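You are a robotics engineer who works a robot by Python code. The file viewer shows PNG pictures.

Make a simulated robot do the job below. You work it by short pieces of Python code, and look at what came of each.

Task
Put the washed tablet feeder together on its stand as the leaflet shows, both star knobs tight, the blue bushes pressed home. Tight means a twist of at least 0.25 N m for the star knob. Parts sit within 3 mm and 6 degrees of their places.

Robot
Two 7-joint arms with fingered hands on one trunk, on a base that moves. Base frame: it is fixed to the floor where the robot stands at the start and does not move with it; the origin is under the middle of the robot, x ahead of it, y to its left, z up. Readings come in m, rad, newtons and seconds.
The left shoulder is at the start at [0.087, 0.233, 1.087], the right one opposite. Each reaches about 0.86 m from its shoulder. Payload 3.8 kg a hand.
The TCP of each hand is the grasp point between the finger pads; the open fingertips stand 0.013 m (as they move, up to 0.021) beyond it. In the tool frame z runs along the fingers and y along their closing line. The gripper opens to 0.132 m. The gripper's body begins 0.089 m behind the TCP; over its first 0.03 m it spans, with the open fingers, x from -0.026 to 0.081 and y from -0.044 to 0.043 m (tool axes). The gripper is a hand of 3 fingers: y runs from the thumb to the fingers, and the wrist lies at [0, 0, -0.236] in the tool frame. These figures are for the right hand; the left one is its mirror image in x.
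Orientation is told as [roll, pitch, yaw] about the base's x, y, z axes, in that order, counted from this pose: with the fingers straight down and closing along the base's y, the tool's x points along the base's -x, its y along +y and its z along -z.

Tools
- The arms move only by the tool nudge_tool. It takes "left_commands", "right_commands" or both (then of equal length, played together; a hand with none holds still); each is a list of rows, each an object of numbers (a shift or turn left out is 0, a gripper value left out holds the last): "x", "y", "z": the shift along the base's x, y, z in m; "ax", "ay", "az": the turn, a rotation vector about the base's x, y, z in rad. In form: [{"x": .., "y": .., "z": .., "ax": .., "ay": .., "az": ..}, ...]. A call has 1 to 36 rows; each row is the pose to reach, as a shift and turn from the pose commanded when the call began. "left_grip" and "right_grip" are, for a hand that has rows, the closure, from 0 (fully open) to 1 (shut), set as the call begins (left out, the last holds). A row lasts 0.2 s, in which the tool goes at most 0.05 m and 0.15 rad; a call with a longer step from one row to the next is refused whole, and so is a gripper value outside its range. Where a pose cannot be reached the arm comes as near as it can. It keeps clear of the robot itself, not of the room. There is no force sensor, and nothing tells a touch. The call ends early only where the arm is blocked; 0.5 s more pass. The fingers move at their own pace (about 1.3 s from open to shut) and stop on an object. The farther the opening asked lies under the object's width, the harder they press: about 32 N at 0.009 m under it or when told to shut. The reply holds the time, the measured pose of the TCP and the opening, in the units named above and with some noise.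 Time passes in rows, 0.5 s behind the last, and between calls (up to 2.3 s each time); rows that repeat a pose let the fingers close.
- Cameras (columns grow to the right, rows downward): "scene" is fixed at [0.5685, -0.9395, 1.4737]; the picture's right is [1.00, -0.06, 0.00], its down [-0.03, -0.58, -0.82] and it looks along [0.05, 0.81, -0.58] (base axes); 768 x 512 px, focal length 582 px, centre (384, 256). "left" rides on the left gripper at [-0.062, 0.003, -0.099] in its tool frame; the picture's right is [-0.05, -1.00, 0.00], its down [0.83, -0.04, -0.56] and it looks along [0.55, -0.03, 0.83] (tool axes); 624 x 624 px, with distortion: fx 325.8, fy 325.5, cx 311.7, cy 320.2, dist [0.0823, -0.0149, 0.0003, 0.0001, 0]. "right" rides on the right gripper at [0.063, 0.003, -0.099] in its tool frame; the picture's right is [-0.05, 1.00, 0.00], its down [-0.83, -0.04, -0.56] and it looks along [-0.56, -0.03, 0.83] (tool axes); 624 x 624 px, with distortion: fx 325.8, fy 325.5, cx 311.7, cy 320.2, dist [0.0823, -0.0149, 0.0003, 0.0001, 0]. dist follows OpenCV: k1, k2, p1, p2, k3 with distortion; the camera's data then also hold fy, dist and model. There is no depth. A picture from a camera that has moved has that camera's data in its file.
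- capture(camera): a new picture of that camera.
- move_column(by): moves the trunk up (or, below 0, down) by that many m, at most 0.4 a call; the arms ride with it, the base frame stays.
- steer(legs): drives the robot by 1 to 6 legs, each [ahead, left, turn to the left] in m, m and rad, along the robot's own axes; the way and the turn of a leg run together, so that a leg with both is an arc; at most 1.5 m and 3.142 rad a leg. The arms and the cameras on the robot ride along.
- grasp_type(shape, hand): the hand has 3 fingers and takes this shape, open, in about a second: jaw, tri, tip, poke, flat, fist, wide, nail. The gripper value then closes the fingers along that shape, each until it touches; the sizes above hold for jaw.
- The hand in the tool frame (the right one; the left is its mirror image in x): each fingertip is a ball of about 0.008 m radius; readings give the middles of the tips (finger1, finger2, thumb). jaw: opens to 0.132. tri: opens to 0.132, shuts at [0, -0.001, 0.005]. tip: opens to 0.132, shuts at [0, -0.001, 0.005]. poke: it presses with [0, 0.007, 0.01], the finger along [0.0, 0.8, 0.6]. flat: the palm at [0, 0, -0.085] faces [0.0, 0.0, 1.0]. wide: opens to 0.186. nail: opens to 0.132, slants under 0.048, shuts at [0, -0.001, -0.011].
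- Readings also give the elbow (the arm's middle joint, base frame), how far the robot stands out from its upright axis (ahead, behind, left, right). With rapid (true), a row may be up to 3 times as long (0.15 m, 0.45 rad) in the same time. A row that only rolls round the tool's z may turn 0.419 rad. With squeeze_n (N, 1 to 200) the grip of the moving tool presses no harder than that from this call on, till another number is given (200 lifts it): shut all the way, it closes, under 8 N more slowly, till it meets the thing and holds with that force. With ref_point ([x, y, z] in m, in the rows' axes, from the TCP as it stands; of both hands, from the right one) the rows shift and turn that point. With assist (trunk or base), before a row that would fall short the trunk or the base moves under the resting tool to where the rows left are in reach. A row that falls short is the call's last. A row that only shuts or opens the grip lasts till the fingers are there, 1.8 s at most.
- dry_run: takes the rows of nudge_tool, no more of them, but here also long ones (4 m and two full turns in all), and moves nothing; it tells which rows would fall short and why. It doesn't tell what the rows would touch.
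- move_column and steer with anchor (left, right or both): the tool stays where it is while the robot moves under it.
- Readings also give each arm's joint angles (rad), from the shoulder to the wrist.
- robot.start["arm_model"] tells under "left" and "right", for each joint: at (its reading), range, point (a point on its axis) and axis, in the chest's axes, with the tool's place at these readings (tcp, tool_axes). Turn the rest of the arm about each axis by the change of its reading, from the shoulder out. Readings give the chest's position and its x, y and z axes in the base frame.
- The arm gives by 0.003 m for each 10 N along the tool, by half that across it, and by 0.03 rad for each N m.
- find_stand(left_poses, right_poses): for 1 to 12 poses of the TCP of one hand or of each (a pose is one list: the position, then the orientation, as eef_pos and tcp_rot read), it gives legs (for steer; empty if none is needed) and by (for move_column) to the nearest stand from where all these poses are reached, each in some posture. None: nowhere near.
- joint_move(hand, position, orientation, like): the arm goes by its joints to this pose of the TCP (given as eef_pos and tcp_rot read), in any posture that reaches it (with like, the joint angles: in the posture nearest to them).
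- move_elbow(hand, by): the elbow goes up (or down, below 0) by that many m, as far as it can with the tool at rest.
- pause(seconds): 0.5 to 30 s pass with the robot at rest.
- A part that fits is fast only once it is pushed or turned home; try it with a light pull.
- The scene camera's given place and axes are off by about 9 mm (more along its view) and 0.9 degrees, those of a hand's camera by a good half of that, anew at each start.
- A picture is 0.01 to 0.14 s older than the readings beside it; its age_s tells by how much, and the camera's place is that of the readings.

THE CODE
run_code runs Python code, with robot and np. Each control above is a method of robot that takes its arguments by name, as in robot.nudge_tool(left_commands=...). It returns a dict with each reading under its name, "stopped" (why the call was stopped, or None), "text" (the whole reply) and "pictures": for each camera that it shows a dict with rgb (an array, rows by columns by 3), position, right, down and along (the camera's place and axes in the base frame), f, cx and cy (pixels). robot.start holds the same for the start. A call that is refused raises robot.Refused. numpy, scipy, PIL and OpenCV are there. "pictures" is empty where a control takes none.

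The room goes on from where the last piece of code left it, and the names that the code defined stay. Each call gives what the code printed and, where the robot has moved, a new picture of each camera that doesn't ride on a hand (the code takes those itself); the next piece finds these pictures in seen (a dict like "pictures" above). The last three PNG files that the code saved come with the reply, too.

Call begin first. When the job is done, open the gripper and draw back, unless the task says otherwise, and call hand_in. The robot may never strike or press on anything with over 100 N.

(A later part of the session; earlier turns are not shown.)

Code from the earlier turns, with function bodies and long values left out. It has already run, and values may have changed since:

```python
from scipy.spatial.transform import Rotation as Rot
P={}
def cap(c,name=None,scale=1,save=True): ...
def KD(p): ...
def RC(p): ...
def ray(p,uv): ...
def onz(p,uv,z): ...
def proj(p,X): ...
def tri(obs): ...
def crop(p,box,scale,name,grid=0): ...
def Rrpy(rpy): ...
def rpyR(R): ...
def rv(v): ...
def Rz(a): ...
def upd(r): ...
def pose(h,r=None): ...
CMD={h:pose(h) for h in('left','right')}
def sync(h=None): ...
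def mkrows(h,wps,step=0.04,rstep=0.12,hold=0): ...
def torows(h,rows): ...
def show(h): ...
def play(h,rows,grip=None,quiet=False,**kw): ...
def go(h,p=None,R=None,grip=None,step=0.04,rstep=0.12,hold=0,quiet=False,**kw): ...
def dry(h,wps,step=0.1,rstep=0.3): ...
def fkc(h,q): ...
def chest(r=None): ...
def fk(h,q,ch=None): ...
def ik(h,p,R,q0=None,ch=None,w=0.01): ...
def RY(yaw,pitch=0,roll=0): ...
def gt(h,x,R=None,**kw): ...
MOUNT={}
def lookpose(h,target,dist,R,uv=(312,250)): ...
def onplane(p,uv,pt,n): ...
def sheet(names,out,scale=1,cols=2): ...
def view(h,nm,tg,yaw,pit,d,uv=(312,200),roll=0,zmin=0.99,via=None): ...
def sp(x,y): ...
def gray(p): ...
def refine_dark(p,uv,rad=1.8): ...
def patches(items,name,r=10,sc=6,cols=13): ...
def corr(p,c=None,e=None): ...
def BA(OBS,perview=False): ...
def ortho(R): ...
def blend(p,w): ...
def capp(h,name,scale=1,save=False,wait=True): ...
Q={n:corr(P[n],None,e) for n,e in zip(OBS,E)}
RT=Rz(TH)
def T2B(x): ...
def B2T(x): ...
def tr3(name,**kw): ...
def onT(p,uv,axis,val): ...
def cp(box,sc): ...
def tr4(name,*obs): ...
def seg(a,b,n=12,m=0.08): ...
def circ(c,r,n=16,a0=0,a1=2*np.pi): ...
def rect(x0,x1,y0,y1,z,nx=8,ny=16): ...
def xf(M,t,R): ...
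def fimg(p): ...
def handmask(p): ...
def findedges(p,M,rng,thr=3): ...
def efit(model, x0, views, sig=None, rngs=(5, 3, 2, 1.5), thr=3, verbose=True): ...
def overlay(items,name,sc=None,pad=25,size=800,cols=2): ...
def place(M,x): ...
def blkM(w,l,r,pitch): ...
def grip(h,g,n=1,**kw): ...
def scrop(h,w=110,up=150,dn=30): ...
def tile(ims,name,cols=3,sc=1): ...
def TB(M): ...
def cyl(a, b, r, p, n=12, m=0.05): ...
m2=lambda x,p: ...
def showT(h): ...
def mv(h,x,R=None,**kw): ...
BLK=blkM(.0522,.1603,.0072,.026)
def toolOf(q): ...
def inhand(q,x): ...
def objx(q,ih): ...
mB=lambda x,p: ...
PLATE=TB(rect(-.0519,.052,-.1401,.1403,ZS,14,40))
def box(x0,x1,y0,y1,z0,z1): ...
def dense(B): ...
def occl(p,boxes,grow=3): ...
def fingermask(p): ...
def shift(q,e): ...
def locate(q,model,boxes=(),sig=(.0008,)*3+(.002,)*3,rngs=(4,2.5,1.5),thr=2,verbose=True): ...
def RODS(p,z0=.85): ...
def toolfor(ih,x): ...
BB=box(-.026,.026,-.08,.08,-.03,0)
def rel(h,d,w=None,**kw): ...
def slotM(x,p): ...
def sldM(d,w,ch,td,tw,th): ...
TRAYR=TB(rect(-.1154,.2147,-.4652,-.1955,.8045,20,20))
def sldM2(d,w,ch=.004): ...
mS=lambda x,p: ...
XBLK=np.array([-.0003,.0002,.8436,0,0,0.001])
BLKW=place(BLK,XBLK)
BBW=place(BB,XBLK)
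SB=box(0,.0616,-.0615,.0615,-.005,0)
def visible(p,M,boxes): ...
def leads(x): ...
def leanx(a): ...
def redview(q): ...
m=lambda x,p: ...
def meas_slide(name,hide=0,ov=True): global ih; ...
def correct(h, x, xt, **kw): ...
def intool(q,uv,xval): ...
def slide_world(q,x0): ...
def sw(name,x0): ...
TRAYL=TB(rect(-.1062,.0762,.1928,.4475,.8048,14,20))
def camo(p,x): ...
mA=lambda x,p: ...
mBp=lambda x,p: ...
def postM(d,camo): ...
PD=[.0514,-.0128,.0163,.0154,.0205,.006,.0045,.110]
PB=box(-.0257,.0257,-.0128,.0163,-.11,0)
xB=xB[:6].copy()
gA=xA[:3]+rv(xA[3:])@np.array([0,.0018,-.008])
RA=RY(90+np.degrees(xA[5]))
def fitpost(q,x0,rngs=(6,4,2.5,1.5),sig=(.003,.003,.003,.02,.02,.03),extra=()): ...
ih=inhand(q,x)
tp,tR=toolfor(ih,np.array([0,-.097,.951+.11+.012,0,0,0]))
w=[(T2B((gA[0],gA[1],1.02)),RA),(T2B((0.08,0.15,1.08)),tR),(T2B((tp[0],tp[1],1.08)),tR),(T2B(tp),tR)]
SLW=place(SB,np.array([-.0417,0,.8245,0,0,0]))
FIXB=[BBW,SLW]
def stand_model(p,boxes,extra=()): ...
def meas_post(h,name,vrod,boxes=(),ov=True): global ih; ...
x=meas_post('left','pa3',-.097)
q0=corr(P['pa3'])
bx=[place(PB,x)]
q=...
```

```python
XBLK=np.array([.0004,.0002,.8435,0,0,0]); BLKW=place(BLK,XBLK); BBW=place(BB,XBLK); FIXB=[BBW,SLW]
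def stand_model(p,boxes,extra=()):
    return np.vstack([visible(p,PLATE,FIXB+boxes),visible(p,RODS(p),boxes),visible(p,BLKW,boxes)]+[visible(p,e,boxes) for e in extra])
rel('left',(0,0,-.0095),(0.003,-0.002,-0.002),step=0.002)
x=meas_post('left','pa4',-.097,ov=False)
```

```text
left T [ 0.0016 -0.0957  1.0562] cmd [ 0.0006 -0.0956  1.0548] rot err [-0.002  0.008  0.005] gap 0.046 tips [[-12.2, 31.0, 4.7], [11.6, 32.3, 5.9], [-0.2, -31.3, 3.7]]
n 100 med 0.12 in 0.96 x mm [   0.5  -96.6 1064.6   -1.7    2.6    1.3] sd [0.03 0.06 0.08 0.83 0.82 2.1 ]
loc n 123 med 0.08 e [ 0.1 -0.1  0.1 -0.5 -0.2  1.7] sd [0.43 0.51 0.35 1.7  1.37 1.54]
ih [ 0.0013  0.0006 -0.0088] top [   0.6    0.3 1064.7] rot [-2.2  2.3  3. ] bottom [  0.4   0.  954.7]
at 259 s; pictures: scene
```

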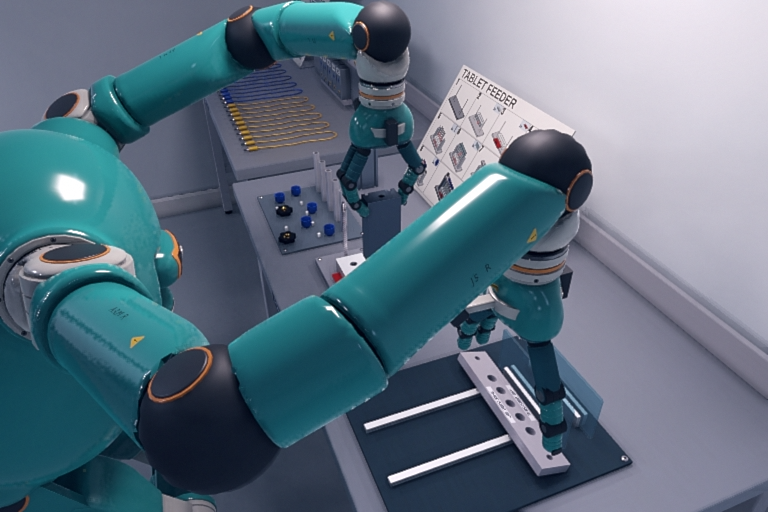

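```python
rel('left',(-.0003,0,-.009),step=0.0015)
x=meas_post('left','pa5',-.097,ov=False)
```

```text
left T [ 0.0024 -0.0958  1.0482] cmd [ 0.0003 -0.0956  1.0458] rot err [-0.002  0.008  0.005] gap 0.046 tips [[-12.2, 31.0, 4.7], [11.6, 32.3, 5.9], [-0.2, -31.3, 3.7]]
n 99 med 0.13 in 0.96 x mm [   0.7  -96.6 1055.7   -1.7    4.8    0.8] sd [0.03 0.07 0.08 0.87 0.81 2.2 ]
loc n 118 med 0.07 e [ 0.2 -0.4 -0.1 -1.3 -0.4  0.8] sd [0.44 0.79 0.34 2.69 1.43 1.31]
ih [ 0.0013  0.0006 -0.0088] top [   1.    -0.1 1055.7] rot [-2.9  4.4  1.6] bottom [  0.5  -0.4 945.7]
at 262 s; pictures: scene
```

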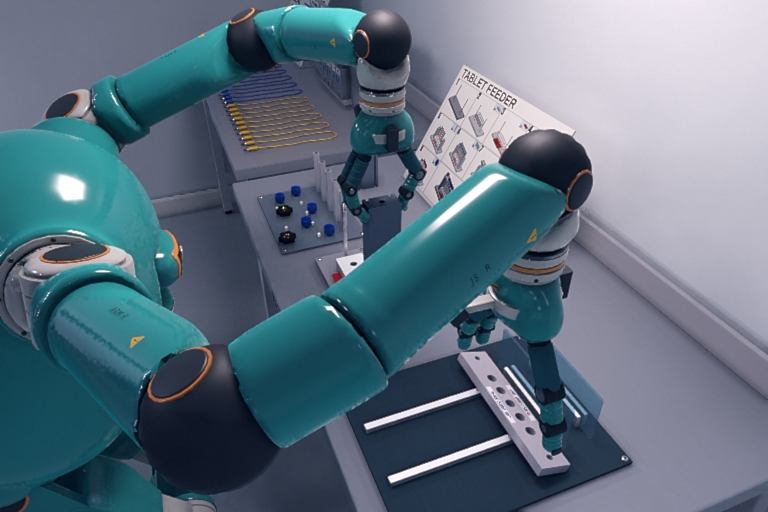

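```python
def post_down(h,x,vrod,ztop,yaw,name,step=0.005,gain=0.7,boxes=()):
    xt=x.copy(); xt[:2]+=gain*(np.array([0,vrod])-x[:2]); xt[2]=ztop
    Rg=rv([0,0,yaw]); w=Rot.from_matrix(Rg@rv(x[3:]).T).as_rotvec(); xt[3:]=Rot.from_matrix(rv(w*gain)@rv(x[3:])).as_rotvec()
    correct(h,x,xt,step=step); return meas_post(h,name,vrod,boxes,ov=False)
for i,z in enumerate((1.035,1.0,0.96)):
    z0=ih[0][2]; x=post_down('left',x,-.097,z,0,'pa6%d'%i)
    if abs(x[2]-z)>.003 or abs(ih[0][2]-z0)>.001: print('jam?'); break
q=Q['pa6%d'%i]; overlay([(q,np.vstack([place(postM(PD,camo(q,x)),x),locate.M]))],'a',size=1100)
```

```text
left T [ 0.0009 -0.0959  1.025 ] cmd [-0.0003 -0.0955  1.0251] rot err [-0.     0.005 -0.   ] gap 0.0457 tips [[-12.4, 32.0, 5.8], [11.6, 32.3, 5.9], [-0.2, -31.3, 3.7]]
n 99 med 0.1 in 0.94 x mm [  -0.   -96.9 1034.1    3.4    1.5   -2.2] sd [0.03 0.06 0.08 0.89 0.79 2.1 ]
loc n 109 med 0.1 e [ 0.7 -0.5  0.2 -0.9 -0.1 -0.1] sd [0.45 0.63 0.32 2.34 1.56 1.26]
ih [ 0.0014  0.0006 -0.0088] top [   0.7   -0.4 1034.4] rot [ 2.5  1.4 -2.3] bottom [  0.5  -0.2 924.4]
left T [ 0.0004 -0.0945  0.9905] cmd [-0.0008 -0.0952  0.9907] rot err [-0.001  0.004 -0.002] gap 0.046 tips [[-11.8, 30.6, 5.0], [12.2, 31.2, 4.9], [-0.7, -32.5, 3.9]]
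n 99 med 0.16 in 0.93 x mm [  0.1 -95.9 999.6   0.6   8.8  -2.8] sd [0.03 0.07 0.1  1.05 0.82 2.49]
loc n 104 med 0.1 e [ 0.2 -0.5  0.2 -1.  -0.4 -0.6] sd [0.36 0.6  0.27 2.53 1.44 1.29]
ih [ 0.0014 -0.0001 -0.0086] top [  0.4   0.5 999.8] rot [-0.4  8.4 -3.5] bottom [ -0.6   0.4 889.8]
left T [ 0.0001 -0.0959  0.9519] cmd [-0.001  -0.0955  0.9509] rot err [-0.004  0.004 -0.004] gap 0.046 tips [[-11.8, 30.6, 5.0], [12.2, 31.2, 4.9], [-0.7, -32.5, 3.9]]
n 100 med 0.16 in 0.89 x mm [ -0.1 -96.6 960.4  -6.8   0.2  -2.1] sd [0.03 0.07 0.08 1.38 0.94 2.2 ]
loc n 92 med 0.1 e [ 0.7 -0.2 -0.1 -0.7 -0.2 -0.6] sd [0.31 0.4  0.21 2.04 1.42 1.29]
ih [ 0.0013 -0.0001 -0.0088] top [  0.6   0.1 960.3] rot [-7.5  0.1 -2.7] bottom [  0.6  -0.7 850.3]
at 268 s; pictures: scene, a.png
```

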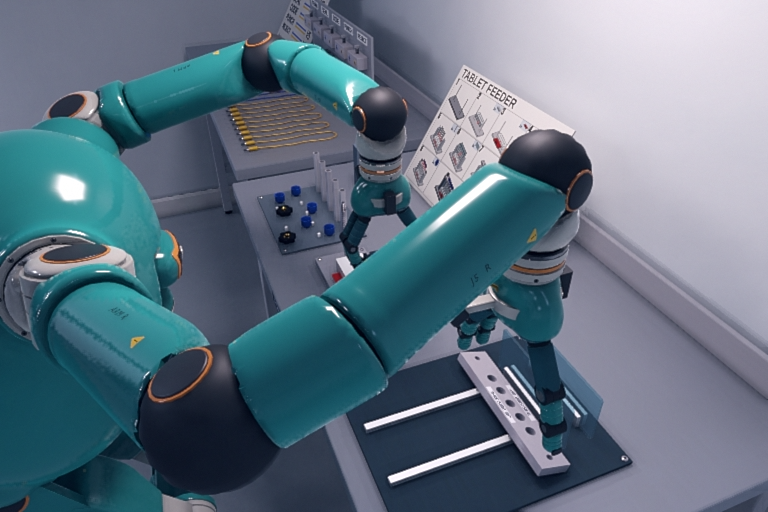

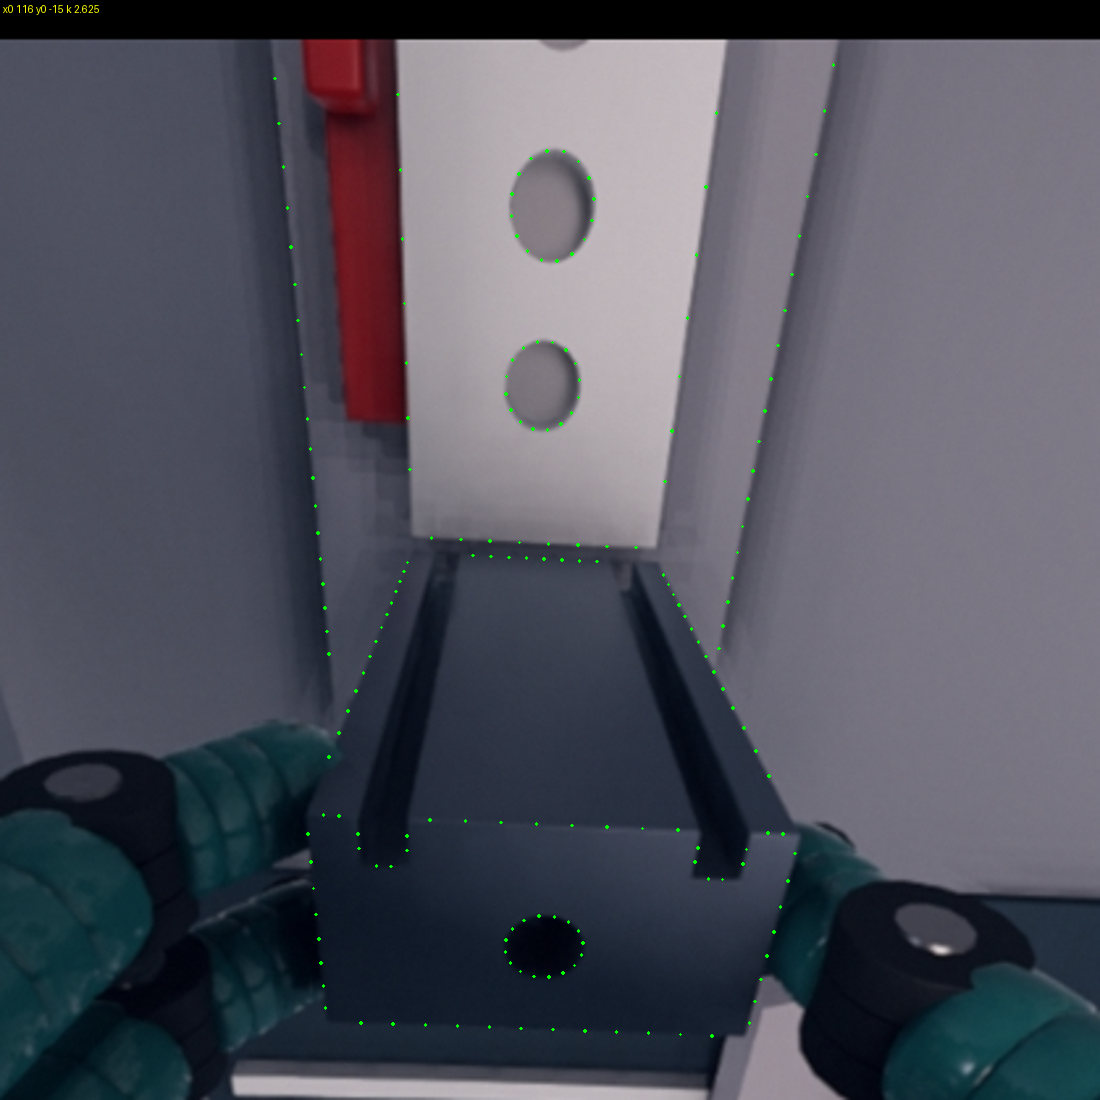

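```python
def fitpost(q,x0,rngs=(6,4,2.5,1.5),sig=(.003,.003,.003,.02,.02,.03),extra=()):
    M=postM(PD,camo(q,x0))
    if abs(x0[0])<.01 and abs(x0[1])<.11: M=M[M[:,2]+x0[2]>.847]
    x=efit(lambda x,p:place(M,x),x0,[q]+list(extra),rngs=rngs,thr=1.5,sig=sig); fitpost.M=place(M,x); return x
rel('left',(-.0003,-.0002,-.014),(0,0,.002),step=0.002); x=meas_post('left','pa7',-.097,ov=False)
if x[2]<.949:
    rel('left',(0,0,.9225-x[2]),step=0.004); x=meas_post('left','pa8',-.097)
```

```text
left T [-0.0007 -0.0955  0.9381] cmd [-0.0013 -0.0957  0.9369] rot err [-0.001  0.004  0.003] gap 0.0456 tips [[-11.8, 30.6, 5.0], [12.2, 31.2, 4.9], [-0.7, -32.5, 3.9]]
n 84 med 0.15 in 0.85 x mm [ -1.2 -96.8 945.5  -0.8   1.3   5.7] sd [0.04 0.07 0.09 1.48 1.07 2.26]
loc n 85 med 0.16 e [ 0.8 -1.8 -0.3  5.3 -0.6  0.6] sd [0.29 0.22 0.19 1.   1.46 1.35]
ih [ 0.0014 -0.0001 -0.0087] top [ -0.3  -1.2 945. ] rot [4.5 0.7 6.3] bottom [ -0.4  -0.7 835. ]
left T [ 0.0003 -0.0971  0.9155] cmd [-0.0013 -0.0957  0.9144] rot err [-0.003  0.004  0.003] gap 0.0456 tips [[-11.8, 30.6, 5.0], [12.2, 31.2, 4.9], [-0.7, -32.5, 3.9]]
n 77 med 0.16 in 0.84 x mm [ -0.4 -97.3 924.    0.4  -0.    5.3] sd [0.04 0.08 0.09 1.89 1.26 2.61]
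loc n 89 med 0.17 e [-0.2 -0.4 -0.3 -0.3 -2.  -0.4] sd [0.22 0.31 0.17 1.87 1.23 1.18]
ih [ 0.0012 -0.0001 -0.009 ] top [ -0.5  -0.7 923.7] rot [ 0.1 -2.   5. ] bottom [ -0.3  -0.7 813.7]
at 273 s; pictures: scene, a.png
```

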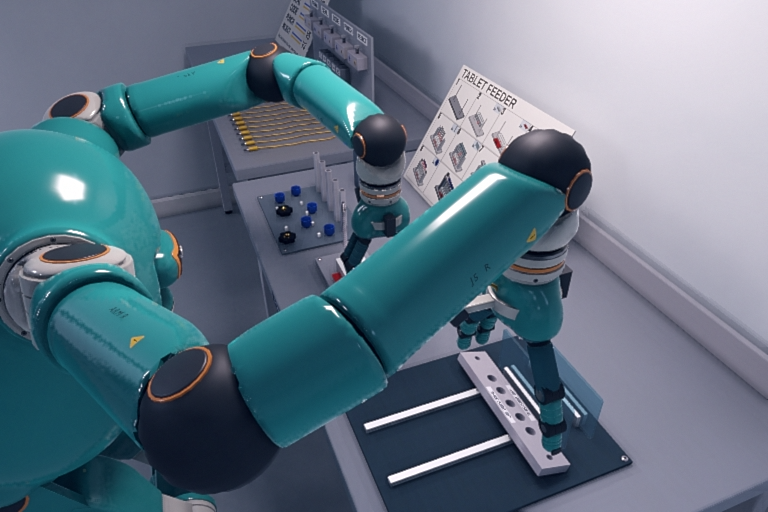

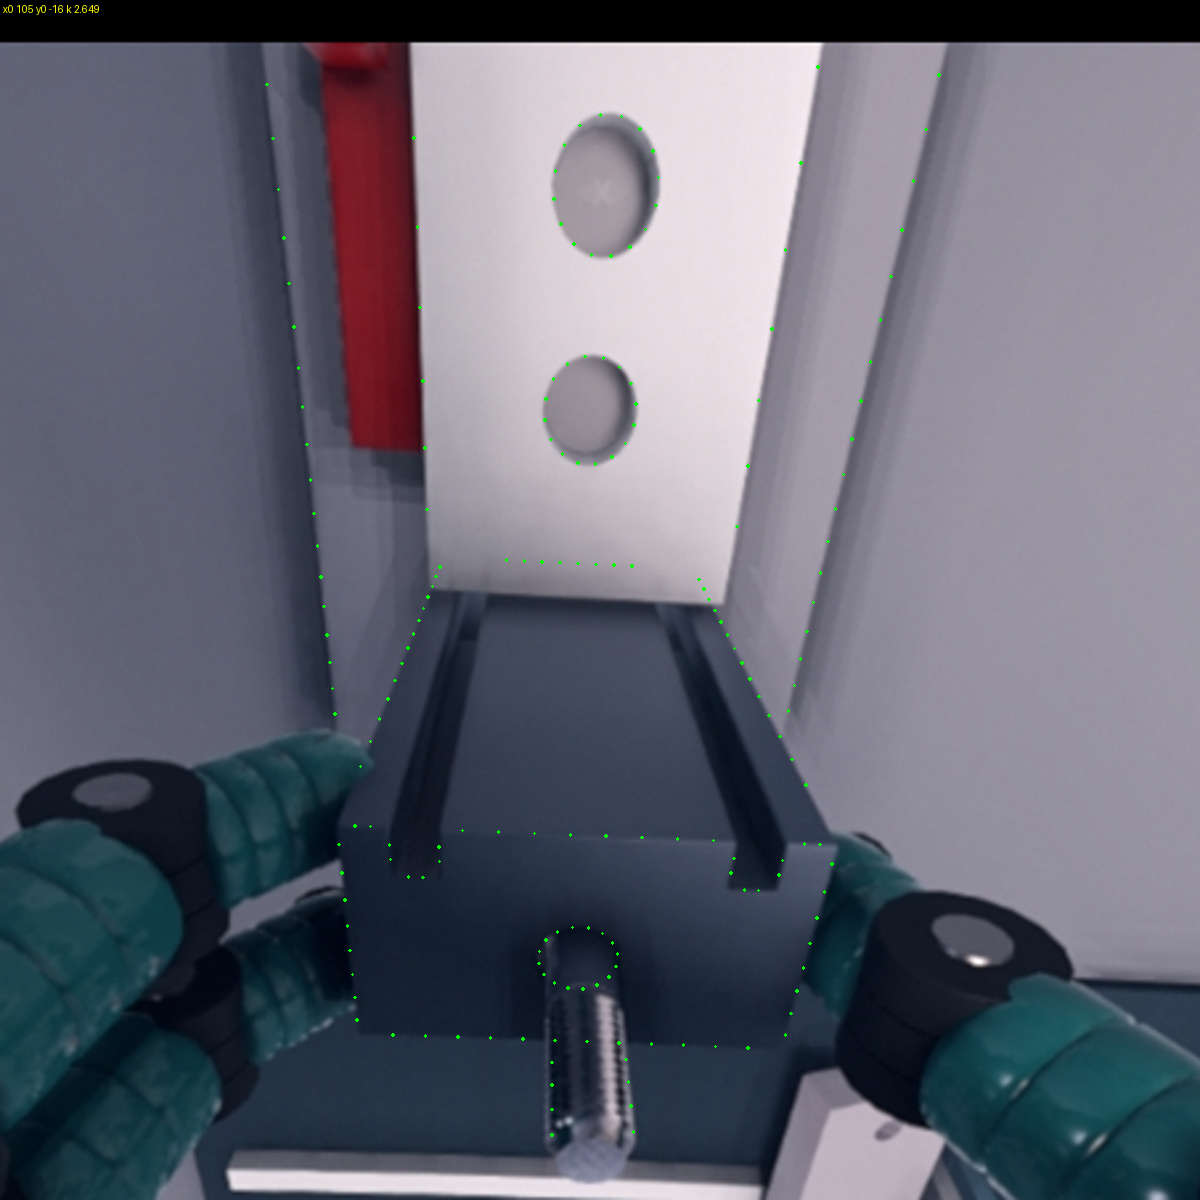

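```python
rel('left',(0,0,-.0012),(0,0,-.004),step=0.001); x=meas_post('left','pa9',-.097,ov=False)
rel('left',(0,0,.001)); grip('left',0.42); rel('left',(0,0,.10),step=0.025)
XPA=x.copy(); XPA[3:5]=0; PAW=place(PB,XPA)
gB=xB[:3]+rv(xB[3:])@np.array([0,.0018,-.008]); RB=RY(-90+np.degrees(xB[5]-np.pi))
w=[(T2B((0.05,0.15,1.03)),RY(0)),(T2B((gB[0],gB[1],0.99)),RB),(T2B(gB),RB)]
print(dry('left',w,step=0.05))
```

```text
left T [ 0.     -0.0968  0.9155] cmd [-0.0013 -0.0957  0.9132] rot err [-0.003  0.001 -0.002] gap 0.0459 tips [[-11.8, 30.6, 5.0], [12.2, 31.2, 4.9], [-0.7, -32.5, 3.9]]
n 83 med 0.18 in 0.9 x mm [ -0.4 -97.3 924.1  -0.6   0.1   3.7] sd [0.04 0.07 0.09 1.79 1.3  2.41]
loc n 89 med 0.16 e [-0.4 -0.3 -0.4 -0.1 -2.4 -1.7] sd [0.17 0.3  0.17 1.82 0.94 1.3 ]
ih [ 0.0014 -0.0002 -0.0091] top [ -0.7  -0.6 923.8] rot [-0.7 -2.2  2.1] bottom [ -0.4  -0.7 813.8]
left T [-0.001  -0.0959  0.9157] cmd [-0.0013 -0.0957  0.9142] rot err [-0.003  0.002 -0.002] gap 0.0459 tips [[-11.8, 30.6, 5.0], [12.2, 31.2, 4.9], [-0.7, -32.5, 3.9]]
left T [-0.0036 -0.0969  1.0153] cmd [-0.0013 -0.0957  1.0142] rot err [-0.004  0.002 -0.001] gap 0.0764 tips [[-11.7, 46.1, 4.8], [12.1, 46.1, 5.1], [-0.9, -48.1, 3.9]]
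every row is in reach
left fingertips at the last pose, as now bent (base frame): [[0.656, 0.338, 0.897], [0.649, 0.361, 0.897], [0.563, 0.321, 0.898]]
at 277 s; pictures: scene
```

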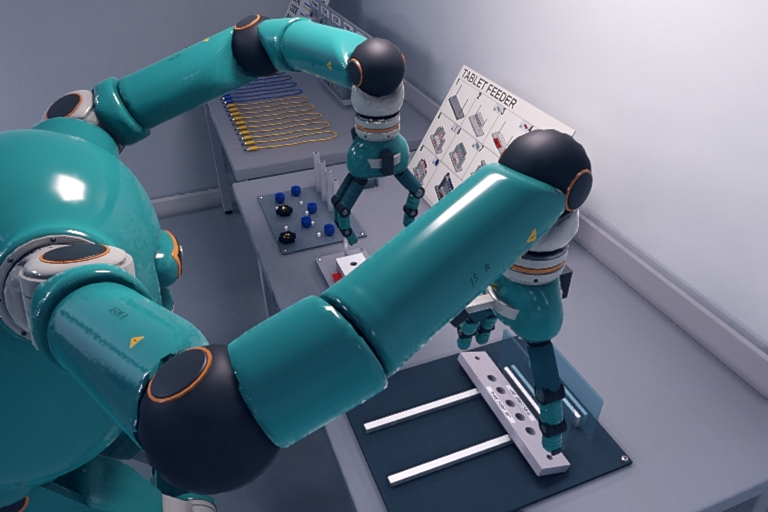

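```python
play('left',mkrows('left',w[:2])); mv('left',(gB[0],gB[1],0.93),step=0.02)
q=corr(capp('left','pb0')); x=fitpost(q,xB); ih=inhand(q,x); print(ih[0])
def aim(h,ih,want,dz=None,gain=1.0,**kw):
    # shift the hand so that the thing comes to lie at `want` in the tool frame
    d=CMD[h][1]@((ih[0]-np.array(want))*gain); return mv(h,B2T(CMD[h][0]+d),**kw)
aim('left',ih,(.0018,0,-.008),step=0.008)
q=corr(capp('left','pb1')); x=fitpost(q,xB); ih=inhand(q,x); print(ih[0])
overlay([(q,fitpost.M)],'a',size=900,pad=120)
```

```text
left t 283.2 p [0.6098 0.3352 0.9912] rpy [-0.002 -0.001 -1.266] err mm [ 2.2 -0.5  1.2] rot [-0.002  0.002 -0.001] gap 0.0764 q [2.005, 1.148, -1.196, 0.866, -1.543, 1.817, -2.965]
left T [0.1538 0.4083 0.9283] cmd [0.1542 0.408  0.93  ] rot err [0.003 0.002 0.001] gap 0.0764 tips [[-11.7, 46.1, 4.8], [12.1, 46.1, 5.1], [-0.9, -48.1, 3.9]]
n 104 med 0.15 in 0.94 x mm [ 155.3  410.6  910.8   -5.1    0.3 3143.9] sd [0.04 0.08 0.14 1.69 1.48 2.26]
[0.003  0.0019 0.0187]
left T [0.1575 0.4086 0.9041] cmd [0.1561 0.4092 0.9033] rot err [0.002 0.002 0.001] gap 0.0764 tips [[-11.7, 46.1, 4.8], [12.1, 46.1, 5.1], [-0.9, -48.1, 3.9]]
n 99 med 0.16 in 0.89 x mm [ 154.1  409.8  909.7   -5.1    0.9 3143.7] sd [0.04 0.08 0.11 1.61 1.36 2.17]
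[ 0.0012 -0.0024 -0.006 ]
at 287 s; pictures: scene, a.png
```

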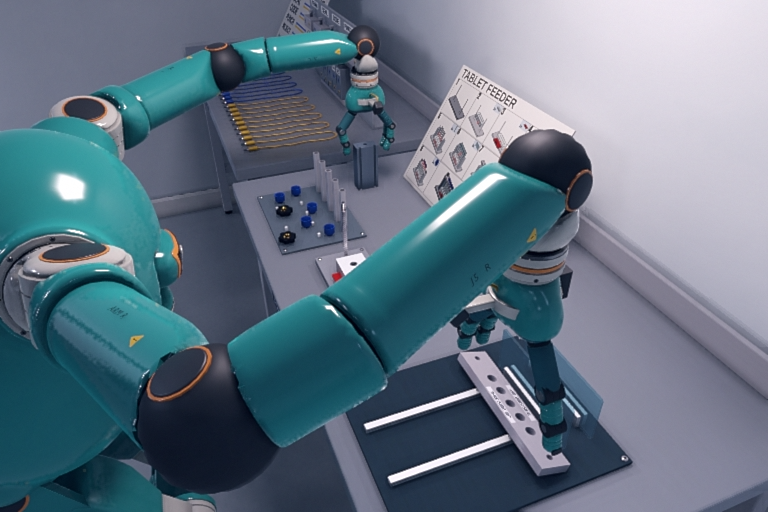

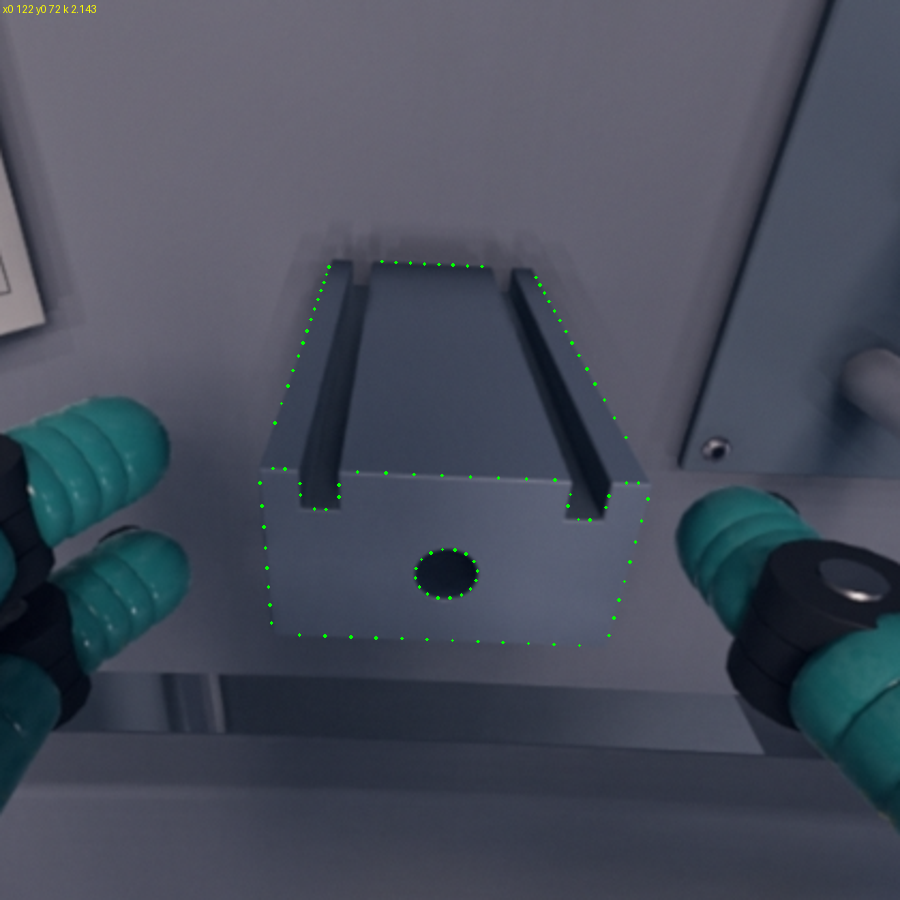

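```python
aim('left',ih,(.0018,0.0003,-.008),step=0.008)
q=corr(capp('left','pb1')); x=fitpost(q,xB); ih=inhand(q,x); print(ih[0])
if abs(ih[0][1])>.0015: aim('left',ih,(.0018,0.0003,-.008),gain=.7,step=0.008)
grip('left',1,squeeze_n=25); showT('left')
rel('left',(0,0,.03),step=0.01)
q=corr(capp('left','pb2')); x=fitpost(q,objx(q,ih)); ih=inhand(q,x); print(ih[0])
tp,tR=toolfor(ih,np.array([0,.097,.951+.11+.012,0,0,np.pi])); print(tp)
w=[(T2B((gB[0]-.01,gB[1]-.01,1.03)),RB),(T2B((0.08,0.25,1.075)),tR),(T2B((tp[0],tp[1],1.08)),tR),(T2B(tp),tR)]
t=dry('left',w,step=0.05); print(t)
if t.startswith('every'):
    play('left',mkrows('left',w[:3],step=0.03)); mv('left',tp,step=0.005)
    x=meas_post('left','pb3',.097,[PAW])
```

```text
left T [0.1551 0.4091 0.9018] cmd [0.1534 0.4086 0.9013] rot err [0.003 0.    0.001] gap 0.0764 tips [[-11.7, 46.1, 4.8], [12.1, 46.1, 5.1], [-0.9, -48.1, 3.9]]
n 102 med 0.12 in 0.94 x mm [ 154.9  410.4  909.9   -5.1   -0.7 3144.3] sd [0.04 0.07 0.09 1.42 1.3  2.08]
[ 0.0017  0.0006 -0.0083]
left T [0.1555 0.4091 0.9014] cmd [0.1534 0.4086 0.9013] rot err [0.002 0.    0.001] gap 0.0463 tips [[-11.8, 32.0, 4.9], [11.9, 31.7, 5.2], [-0.2, -31.0, 4.5]]
left T [0.1542 0.407  0.9299] cmd [0.1534 0.4086 0.9313] rot err [0.002 0.002 0.001] gap 0.0466 tips [[-11.8, 32.0, 4.9], [11.9, 31.7, 5.2], [-0.2, -31.0, 4.5]]
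n 92 med 0.15 in 0.96 x mm [  154.2   409.2   939.7    -6.      0.7 -3139.7] sd [0.04 0.07 0.11 1.39 1.53 2.21]
[ 0.0017  0.0006 -0.0089]
[-0.0006  0.0953  1.0641]
every row is in reach
left fingertips at the last pose, as now bent (base frame): [[0.588, -0.011, 1.06], [0.581, 0.012, 1.06], [0.524, -0.018, 1.06]]
left t 295.2 p [ 0.5536 -0.0073  1.0803] rpy [ 0.007  0.008 -1.265] err mm [0.3 1.7 0.3] rot [ 0.007 -0.001  0.001] gap 0.0 q [2.395, 0.974, -1.319, 1.611, -1.121, 1.782, -1.922]
left T [-0.0007  0.0951  1.0642] cmd [-0.0006  0.0953  1.0641] rot err [ 0.004 -0.004  0.005] gap 0.0 tips [[-12.6, 2.5, 4.1], [11.7, 2.3, 4.1], [0.7, -0.5, 2.2]]
n 23 med 0.35 in 0.61 x mm [   -1.9   100.3  1067.8    50.8   -24.6 -3118. ] sd [0.13 0.21 0.3  4.36 4.48 8.94]
loc n 127 med 0.12 e [-0.1 -0.3  0.1 -0.5 -0.5  0.2] sd [0.47 0.56 0.36 1.8  1.43 1.28]
ih [ 0.0052 -0.001  -0.0035] top [  -2.     2.9 1067.9] rot [   51.5   -25.3 -3117.8] bottom [  1.7   1.2 958. ]
at 297 s; pictures: scene, a.png
```

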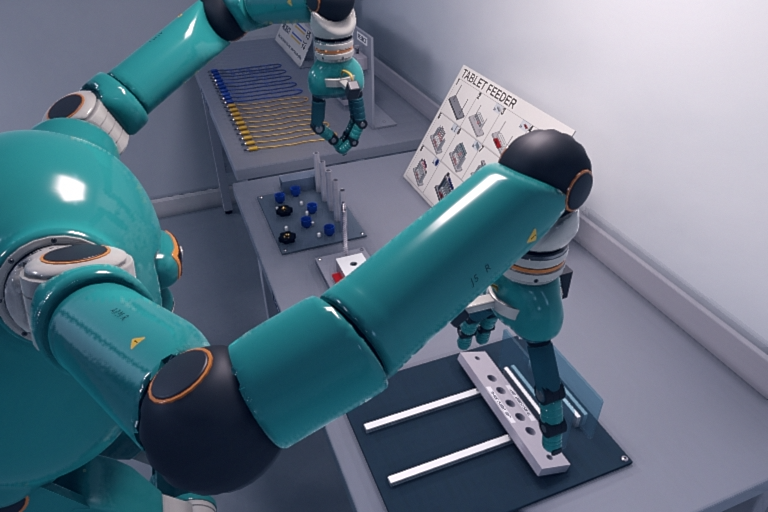

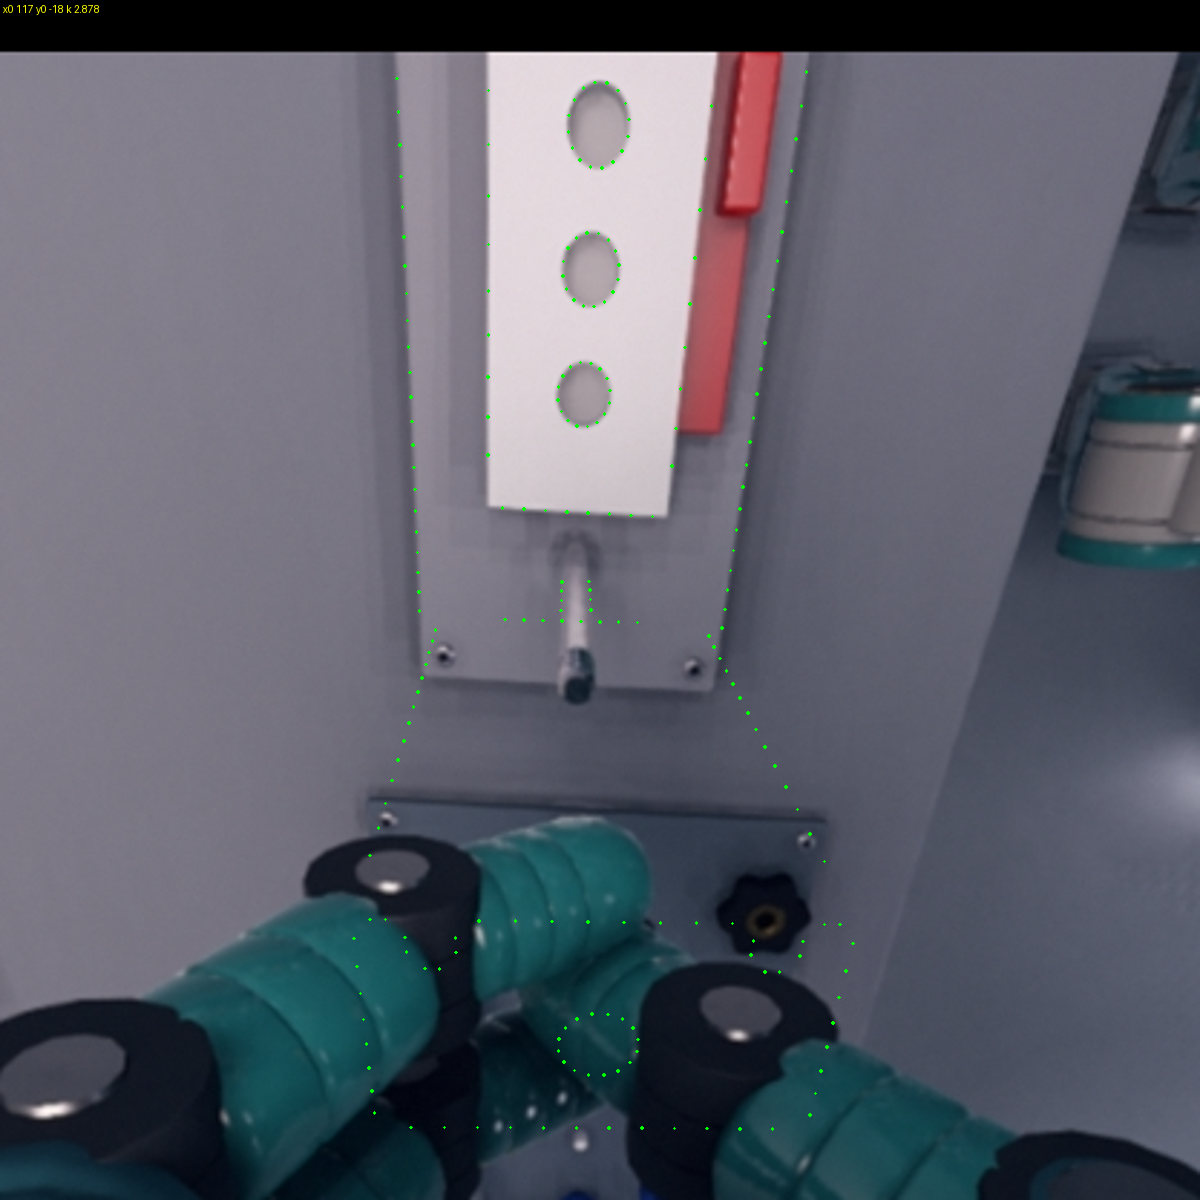

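```python
crop(seen['scene'],(230,120,430,280),7,'b')
grip('left',0,squeeze_n=200)
mv('left',(0.0,0.25,1.04),RY(0))
view('left','D1',(0.0,0.37,0.82),0,-10,0.30,(312,240),zmin=1.0)
view('left','D2',(0.0,0.40,0.82),90,0,0.28,(312,220),zmin=0.99)
sheet(['D1','D2'],'a',1.35)
```

```text
left T [0.0015 0.25   1.0402] cmd [0.   0.25 1.04] rot err [ 0.    -0.002  0.005] gap 0.1305 tips [[-12.3, 73.8, 5.5], [11.7, 73.6, 5.1], [-0.8, -75.0, 3.5]]
left t 302.7 p [0.48   0.2593 1.0064] rpy [ 0.    -0.17   0.303] err mm [ 1.8  1.4 -1.7] rot [-0.001  0.004 -0.   ] gap 0.1305 q [2.251, 1.724, -1.508, 1.892, -1.318, 1.55, -0.922]
left t 306.5 p [0.4577 0.2996 0.9923] rpy [0.002 0.    1.877] err mm [1.5 0.7 2.2] rot [-0.001  0.002  0.003] gap 0.1305 q [2.276, 1.702, -1.628, 1.712, -1.25, 1.651, 0.475]
at 307 s; pictures: scene, b.png, a.png
```

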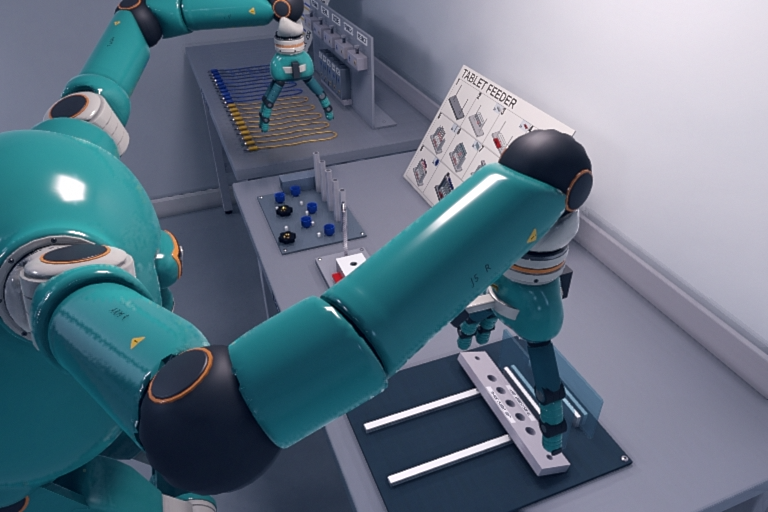

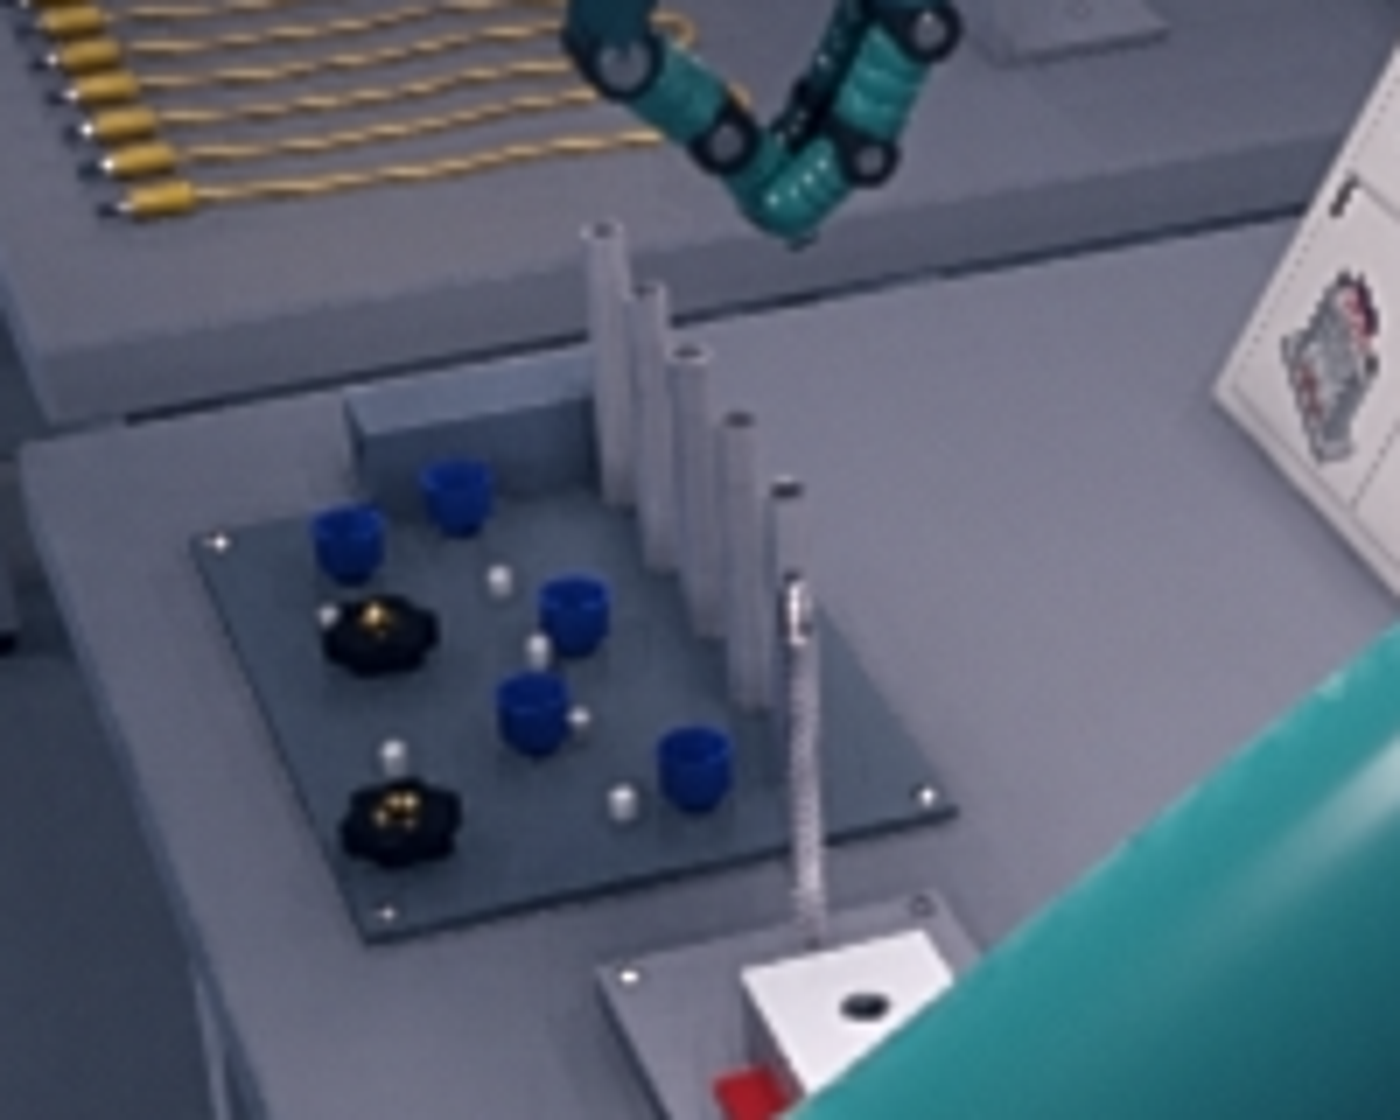

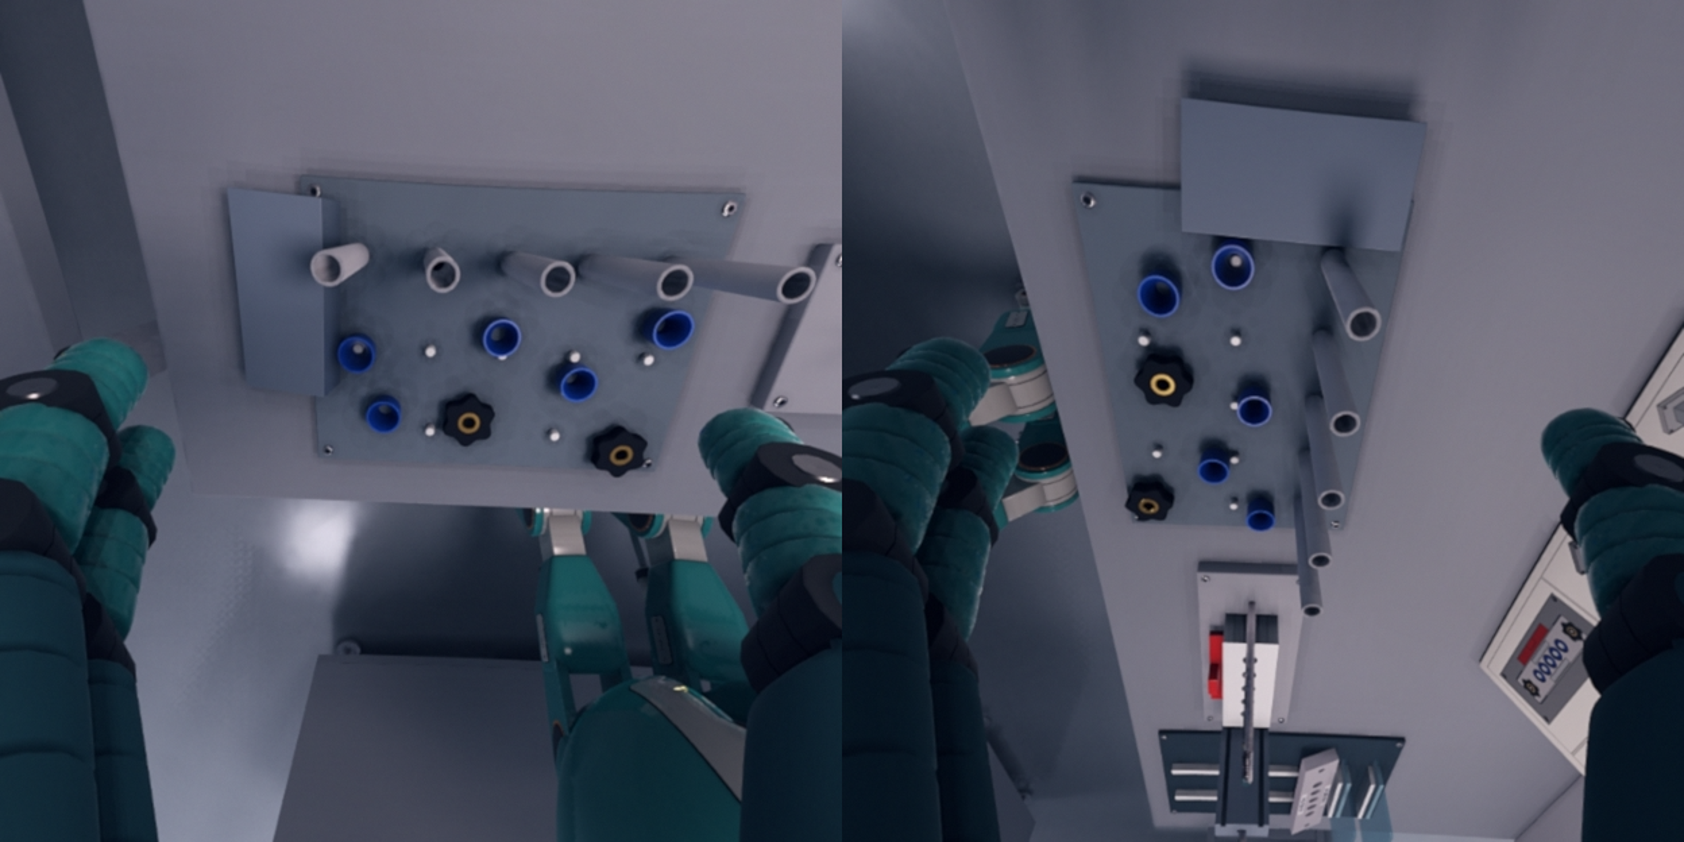

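```python
def sp2(x,y): return np.array([((x%842.4)+.5)/1.35-.5,(y+.5)/1.35-.5])
for n in('D1','D2'): Q[n]=locate(corr(P[n]),lambda p:np.vstack([TRAYL,visible(p,PLATE,FIXB+[PAW])]))
for nm,a,b in(('+u+v',(228,188),(1426,124)),('+u-v',(321,198),(1399,250)),('-u+v',(247,388),(1182,98)),('-u-v',(323,396),(1183,232)),('tube5',(329,267),(1364,324)),('bush',(357,354),(1233,265)),('bush2',(384,414),(1159,294))):
    tr4(nm,('D1',sp2(*a)),('D2',sp2(*b)))
def boxM(B,camo,n=12,zmin=None):
    lo,hi=B[:,:3].min(0),B[:,:3].max(0); c=[lo,hi]; vis={(a,s_):(camo[a]>hi[a]+.004 if s_ else camo[a]<lo[a]-.004) for a in range(3) for s_ in(0,1)}; L=[]
    for a in range(3):
        b,d=[k for k in range(3) if k!=a]
        for sb in(0,1):
            for sd in(0,1):
                if vis[b,sb] or vis[d,sd]:
                    p0=lo.copy(); p0[b]=c[sb][b]; p0[d]=c[sd][d]; p1=p0.copy(); p1[a]=hi[a]; L.append(seg(p0,p1,n))
    return np.vstack(L)
Rl0=np.array([[0,1,0],[0,0,-1],[-1,0,0]],float).T   # x=+v, y=down, z=-u
print(np.linalg.det(Rl0))
```

```text
loc n 67 med 0.2 e [-0.1  0.9 -0.8 -0.   0.3 -0.9] sd [0.49 0.73 0.42 1.86 1.56 1.08]
loc n 140 med 0.19 e [-0.2  1.2 -2.9 -8.3  0.5  1.5] sd [0.55 0.48 0.67 1.85 1.73 0.54]
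+u+v [0.0661 0.4806 0.8274] maxerr 1.4
+u-v [0.0644 0.4306 0.8356] maxerr 1.3
-u+v [-0.0426  0.4843  0.8318] maxerr 0.5
-u-v [-0.0435  0.4348  0.8403] maxerr 0.9
tube5 [0.0371 0.4162 0.9021] maxerr 0.6
bush [-0.0206  0.4159  0.8207] maxerr 0.4
bush2 [-0.0623  0.3979  0.8204] maxerr 1.0
1.0
at 307 s; pictures: none, as the robot has not moved
```

```python
view('left','D3',(0.01,0.45,0.82),10,-25,0.24,(312,300),zmin=0.96)
for n in('D1','D2','D3'): Q[n]=corr(P[n])
RL=rv([-.16,0,0])@rv([0,0,.035])@Rl0
cen=np.array([.011,.4555,.82])
def lyM(x,p,x0=None):
    R=rv(x[3:6])@RL; t=x[:3]-R@np.array([0,.00175,-.055]); t0=cen-RL@np.array([0,.00175,-.055])
    return xf(boxM(PB,RL.T@(B2T(p['position'])-t0)),T2B(t),RT@R)
V=[Q[n] for n in('D1','D2','D3')]
xy=efit(lyM,np.r_[cen,0,0,0],V,rngs=(8,5,3,1.5),thr=1.5)
overlay([(p,lyM(xy,p)) for p in V],'a',size=800,pad=40)
RLy=rv(xy[3:])@RL; print(RLy)
```

```text
left t 310.2 p [0.4637 0.3376 0.961 ] rpy [ 0.003 -0.432  0.48 ] err mm [ 1.6 -1.1  1. ] rot [0.    0.005 0.003] gap 0.1305 q [2.105, 1.969, -1.567, 2.044, -1.583, 1.204, -0.833]
n 202 med 0.34 in 0.65 x mm [ 11.3 455.  818.9  -0.7 -19.9 -76.9] sd [0.06 0.05 0.17 3.98 4.84 1.2 ]
[[ 0.044   0.0073 -0.999 ]
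 [ 0.9862 -0.1603  0.0423]
 [-0.1599 -0.987  -0.0143]]
at 311 s; pictures: scene, a.png
```

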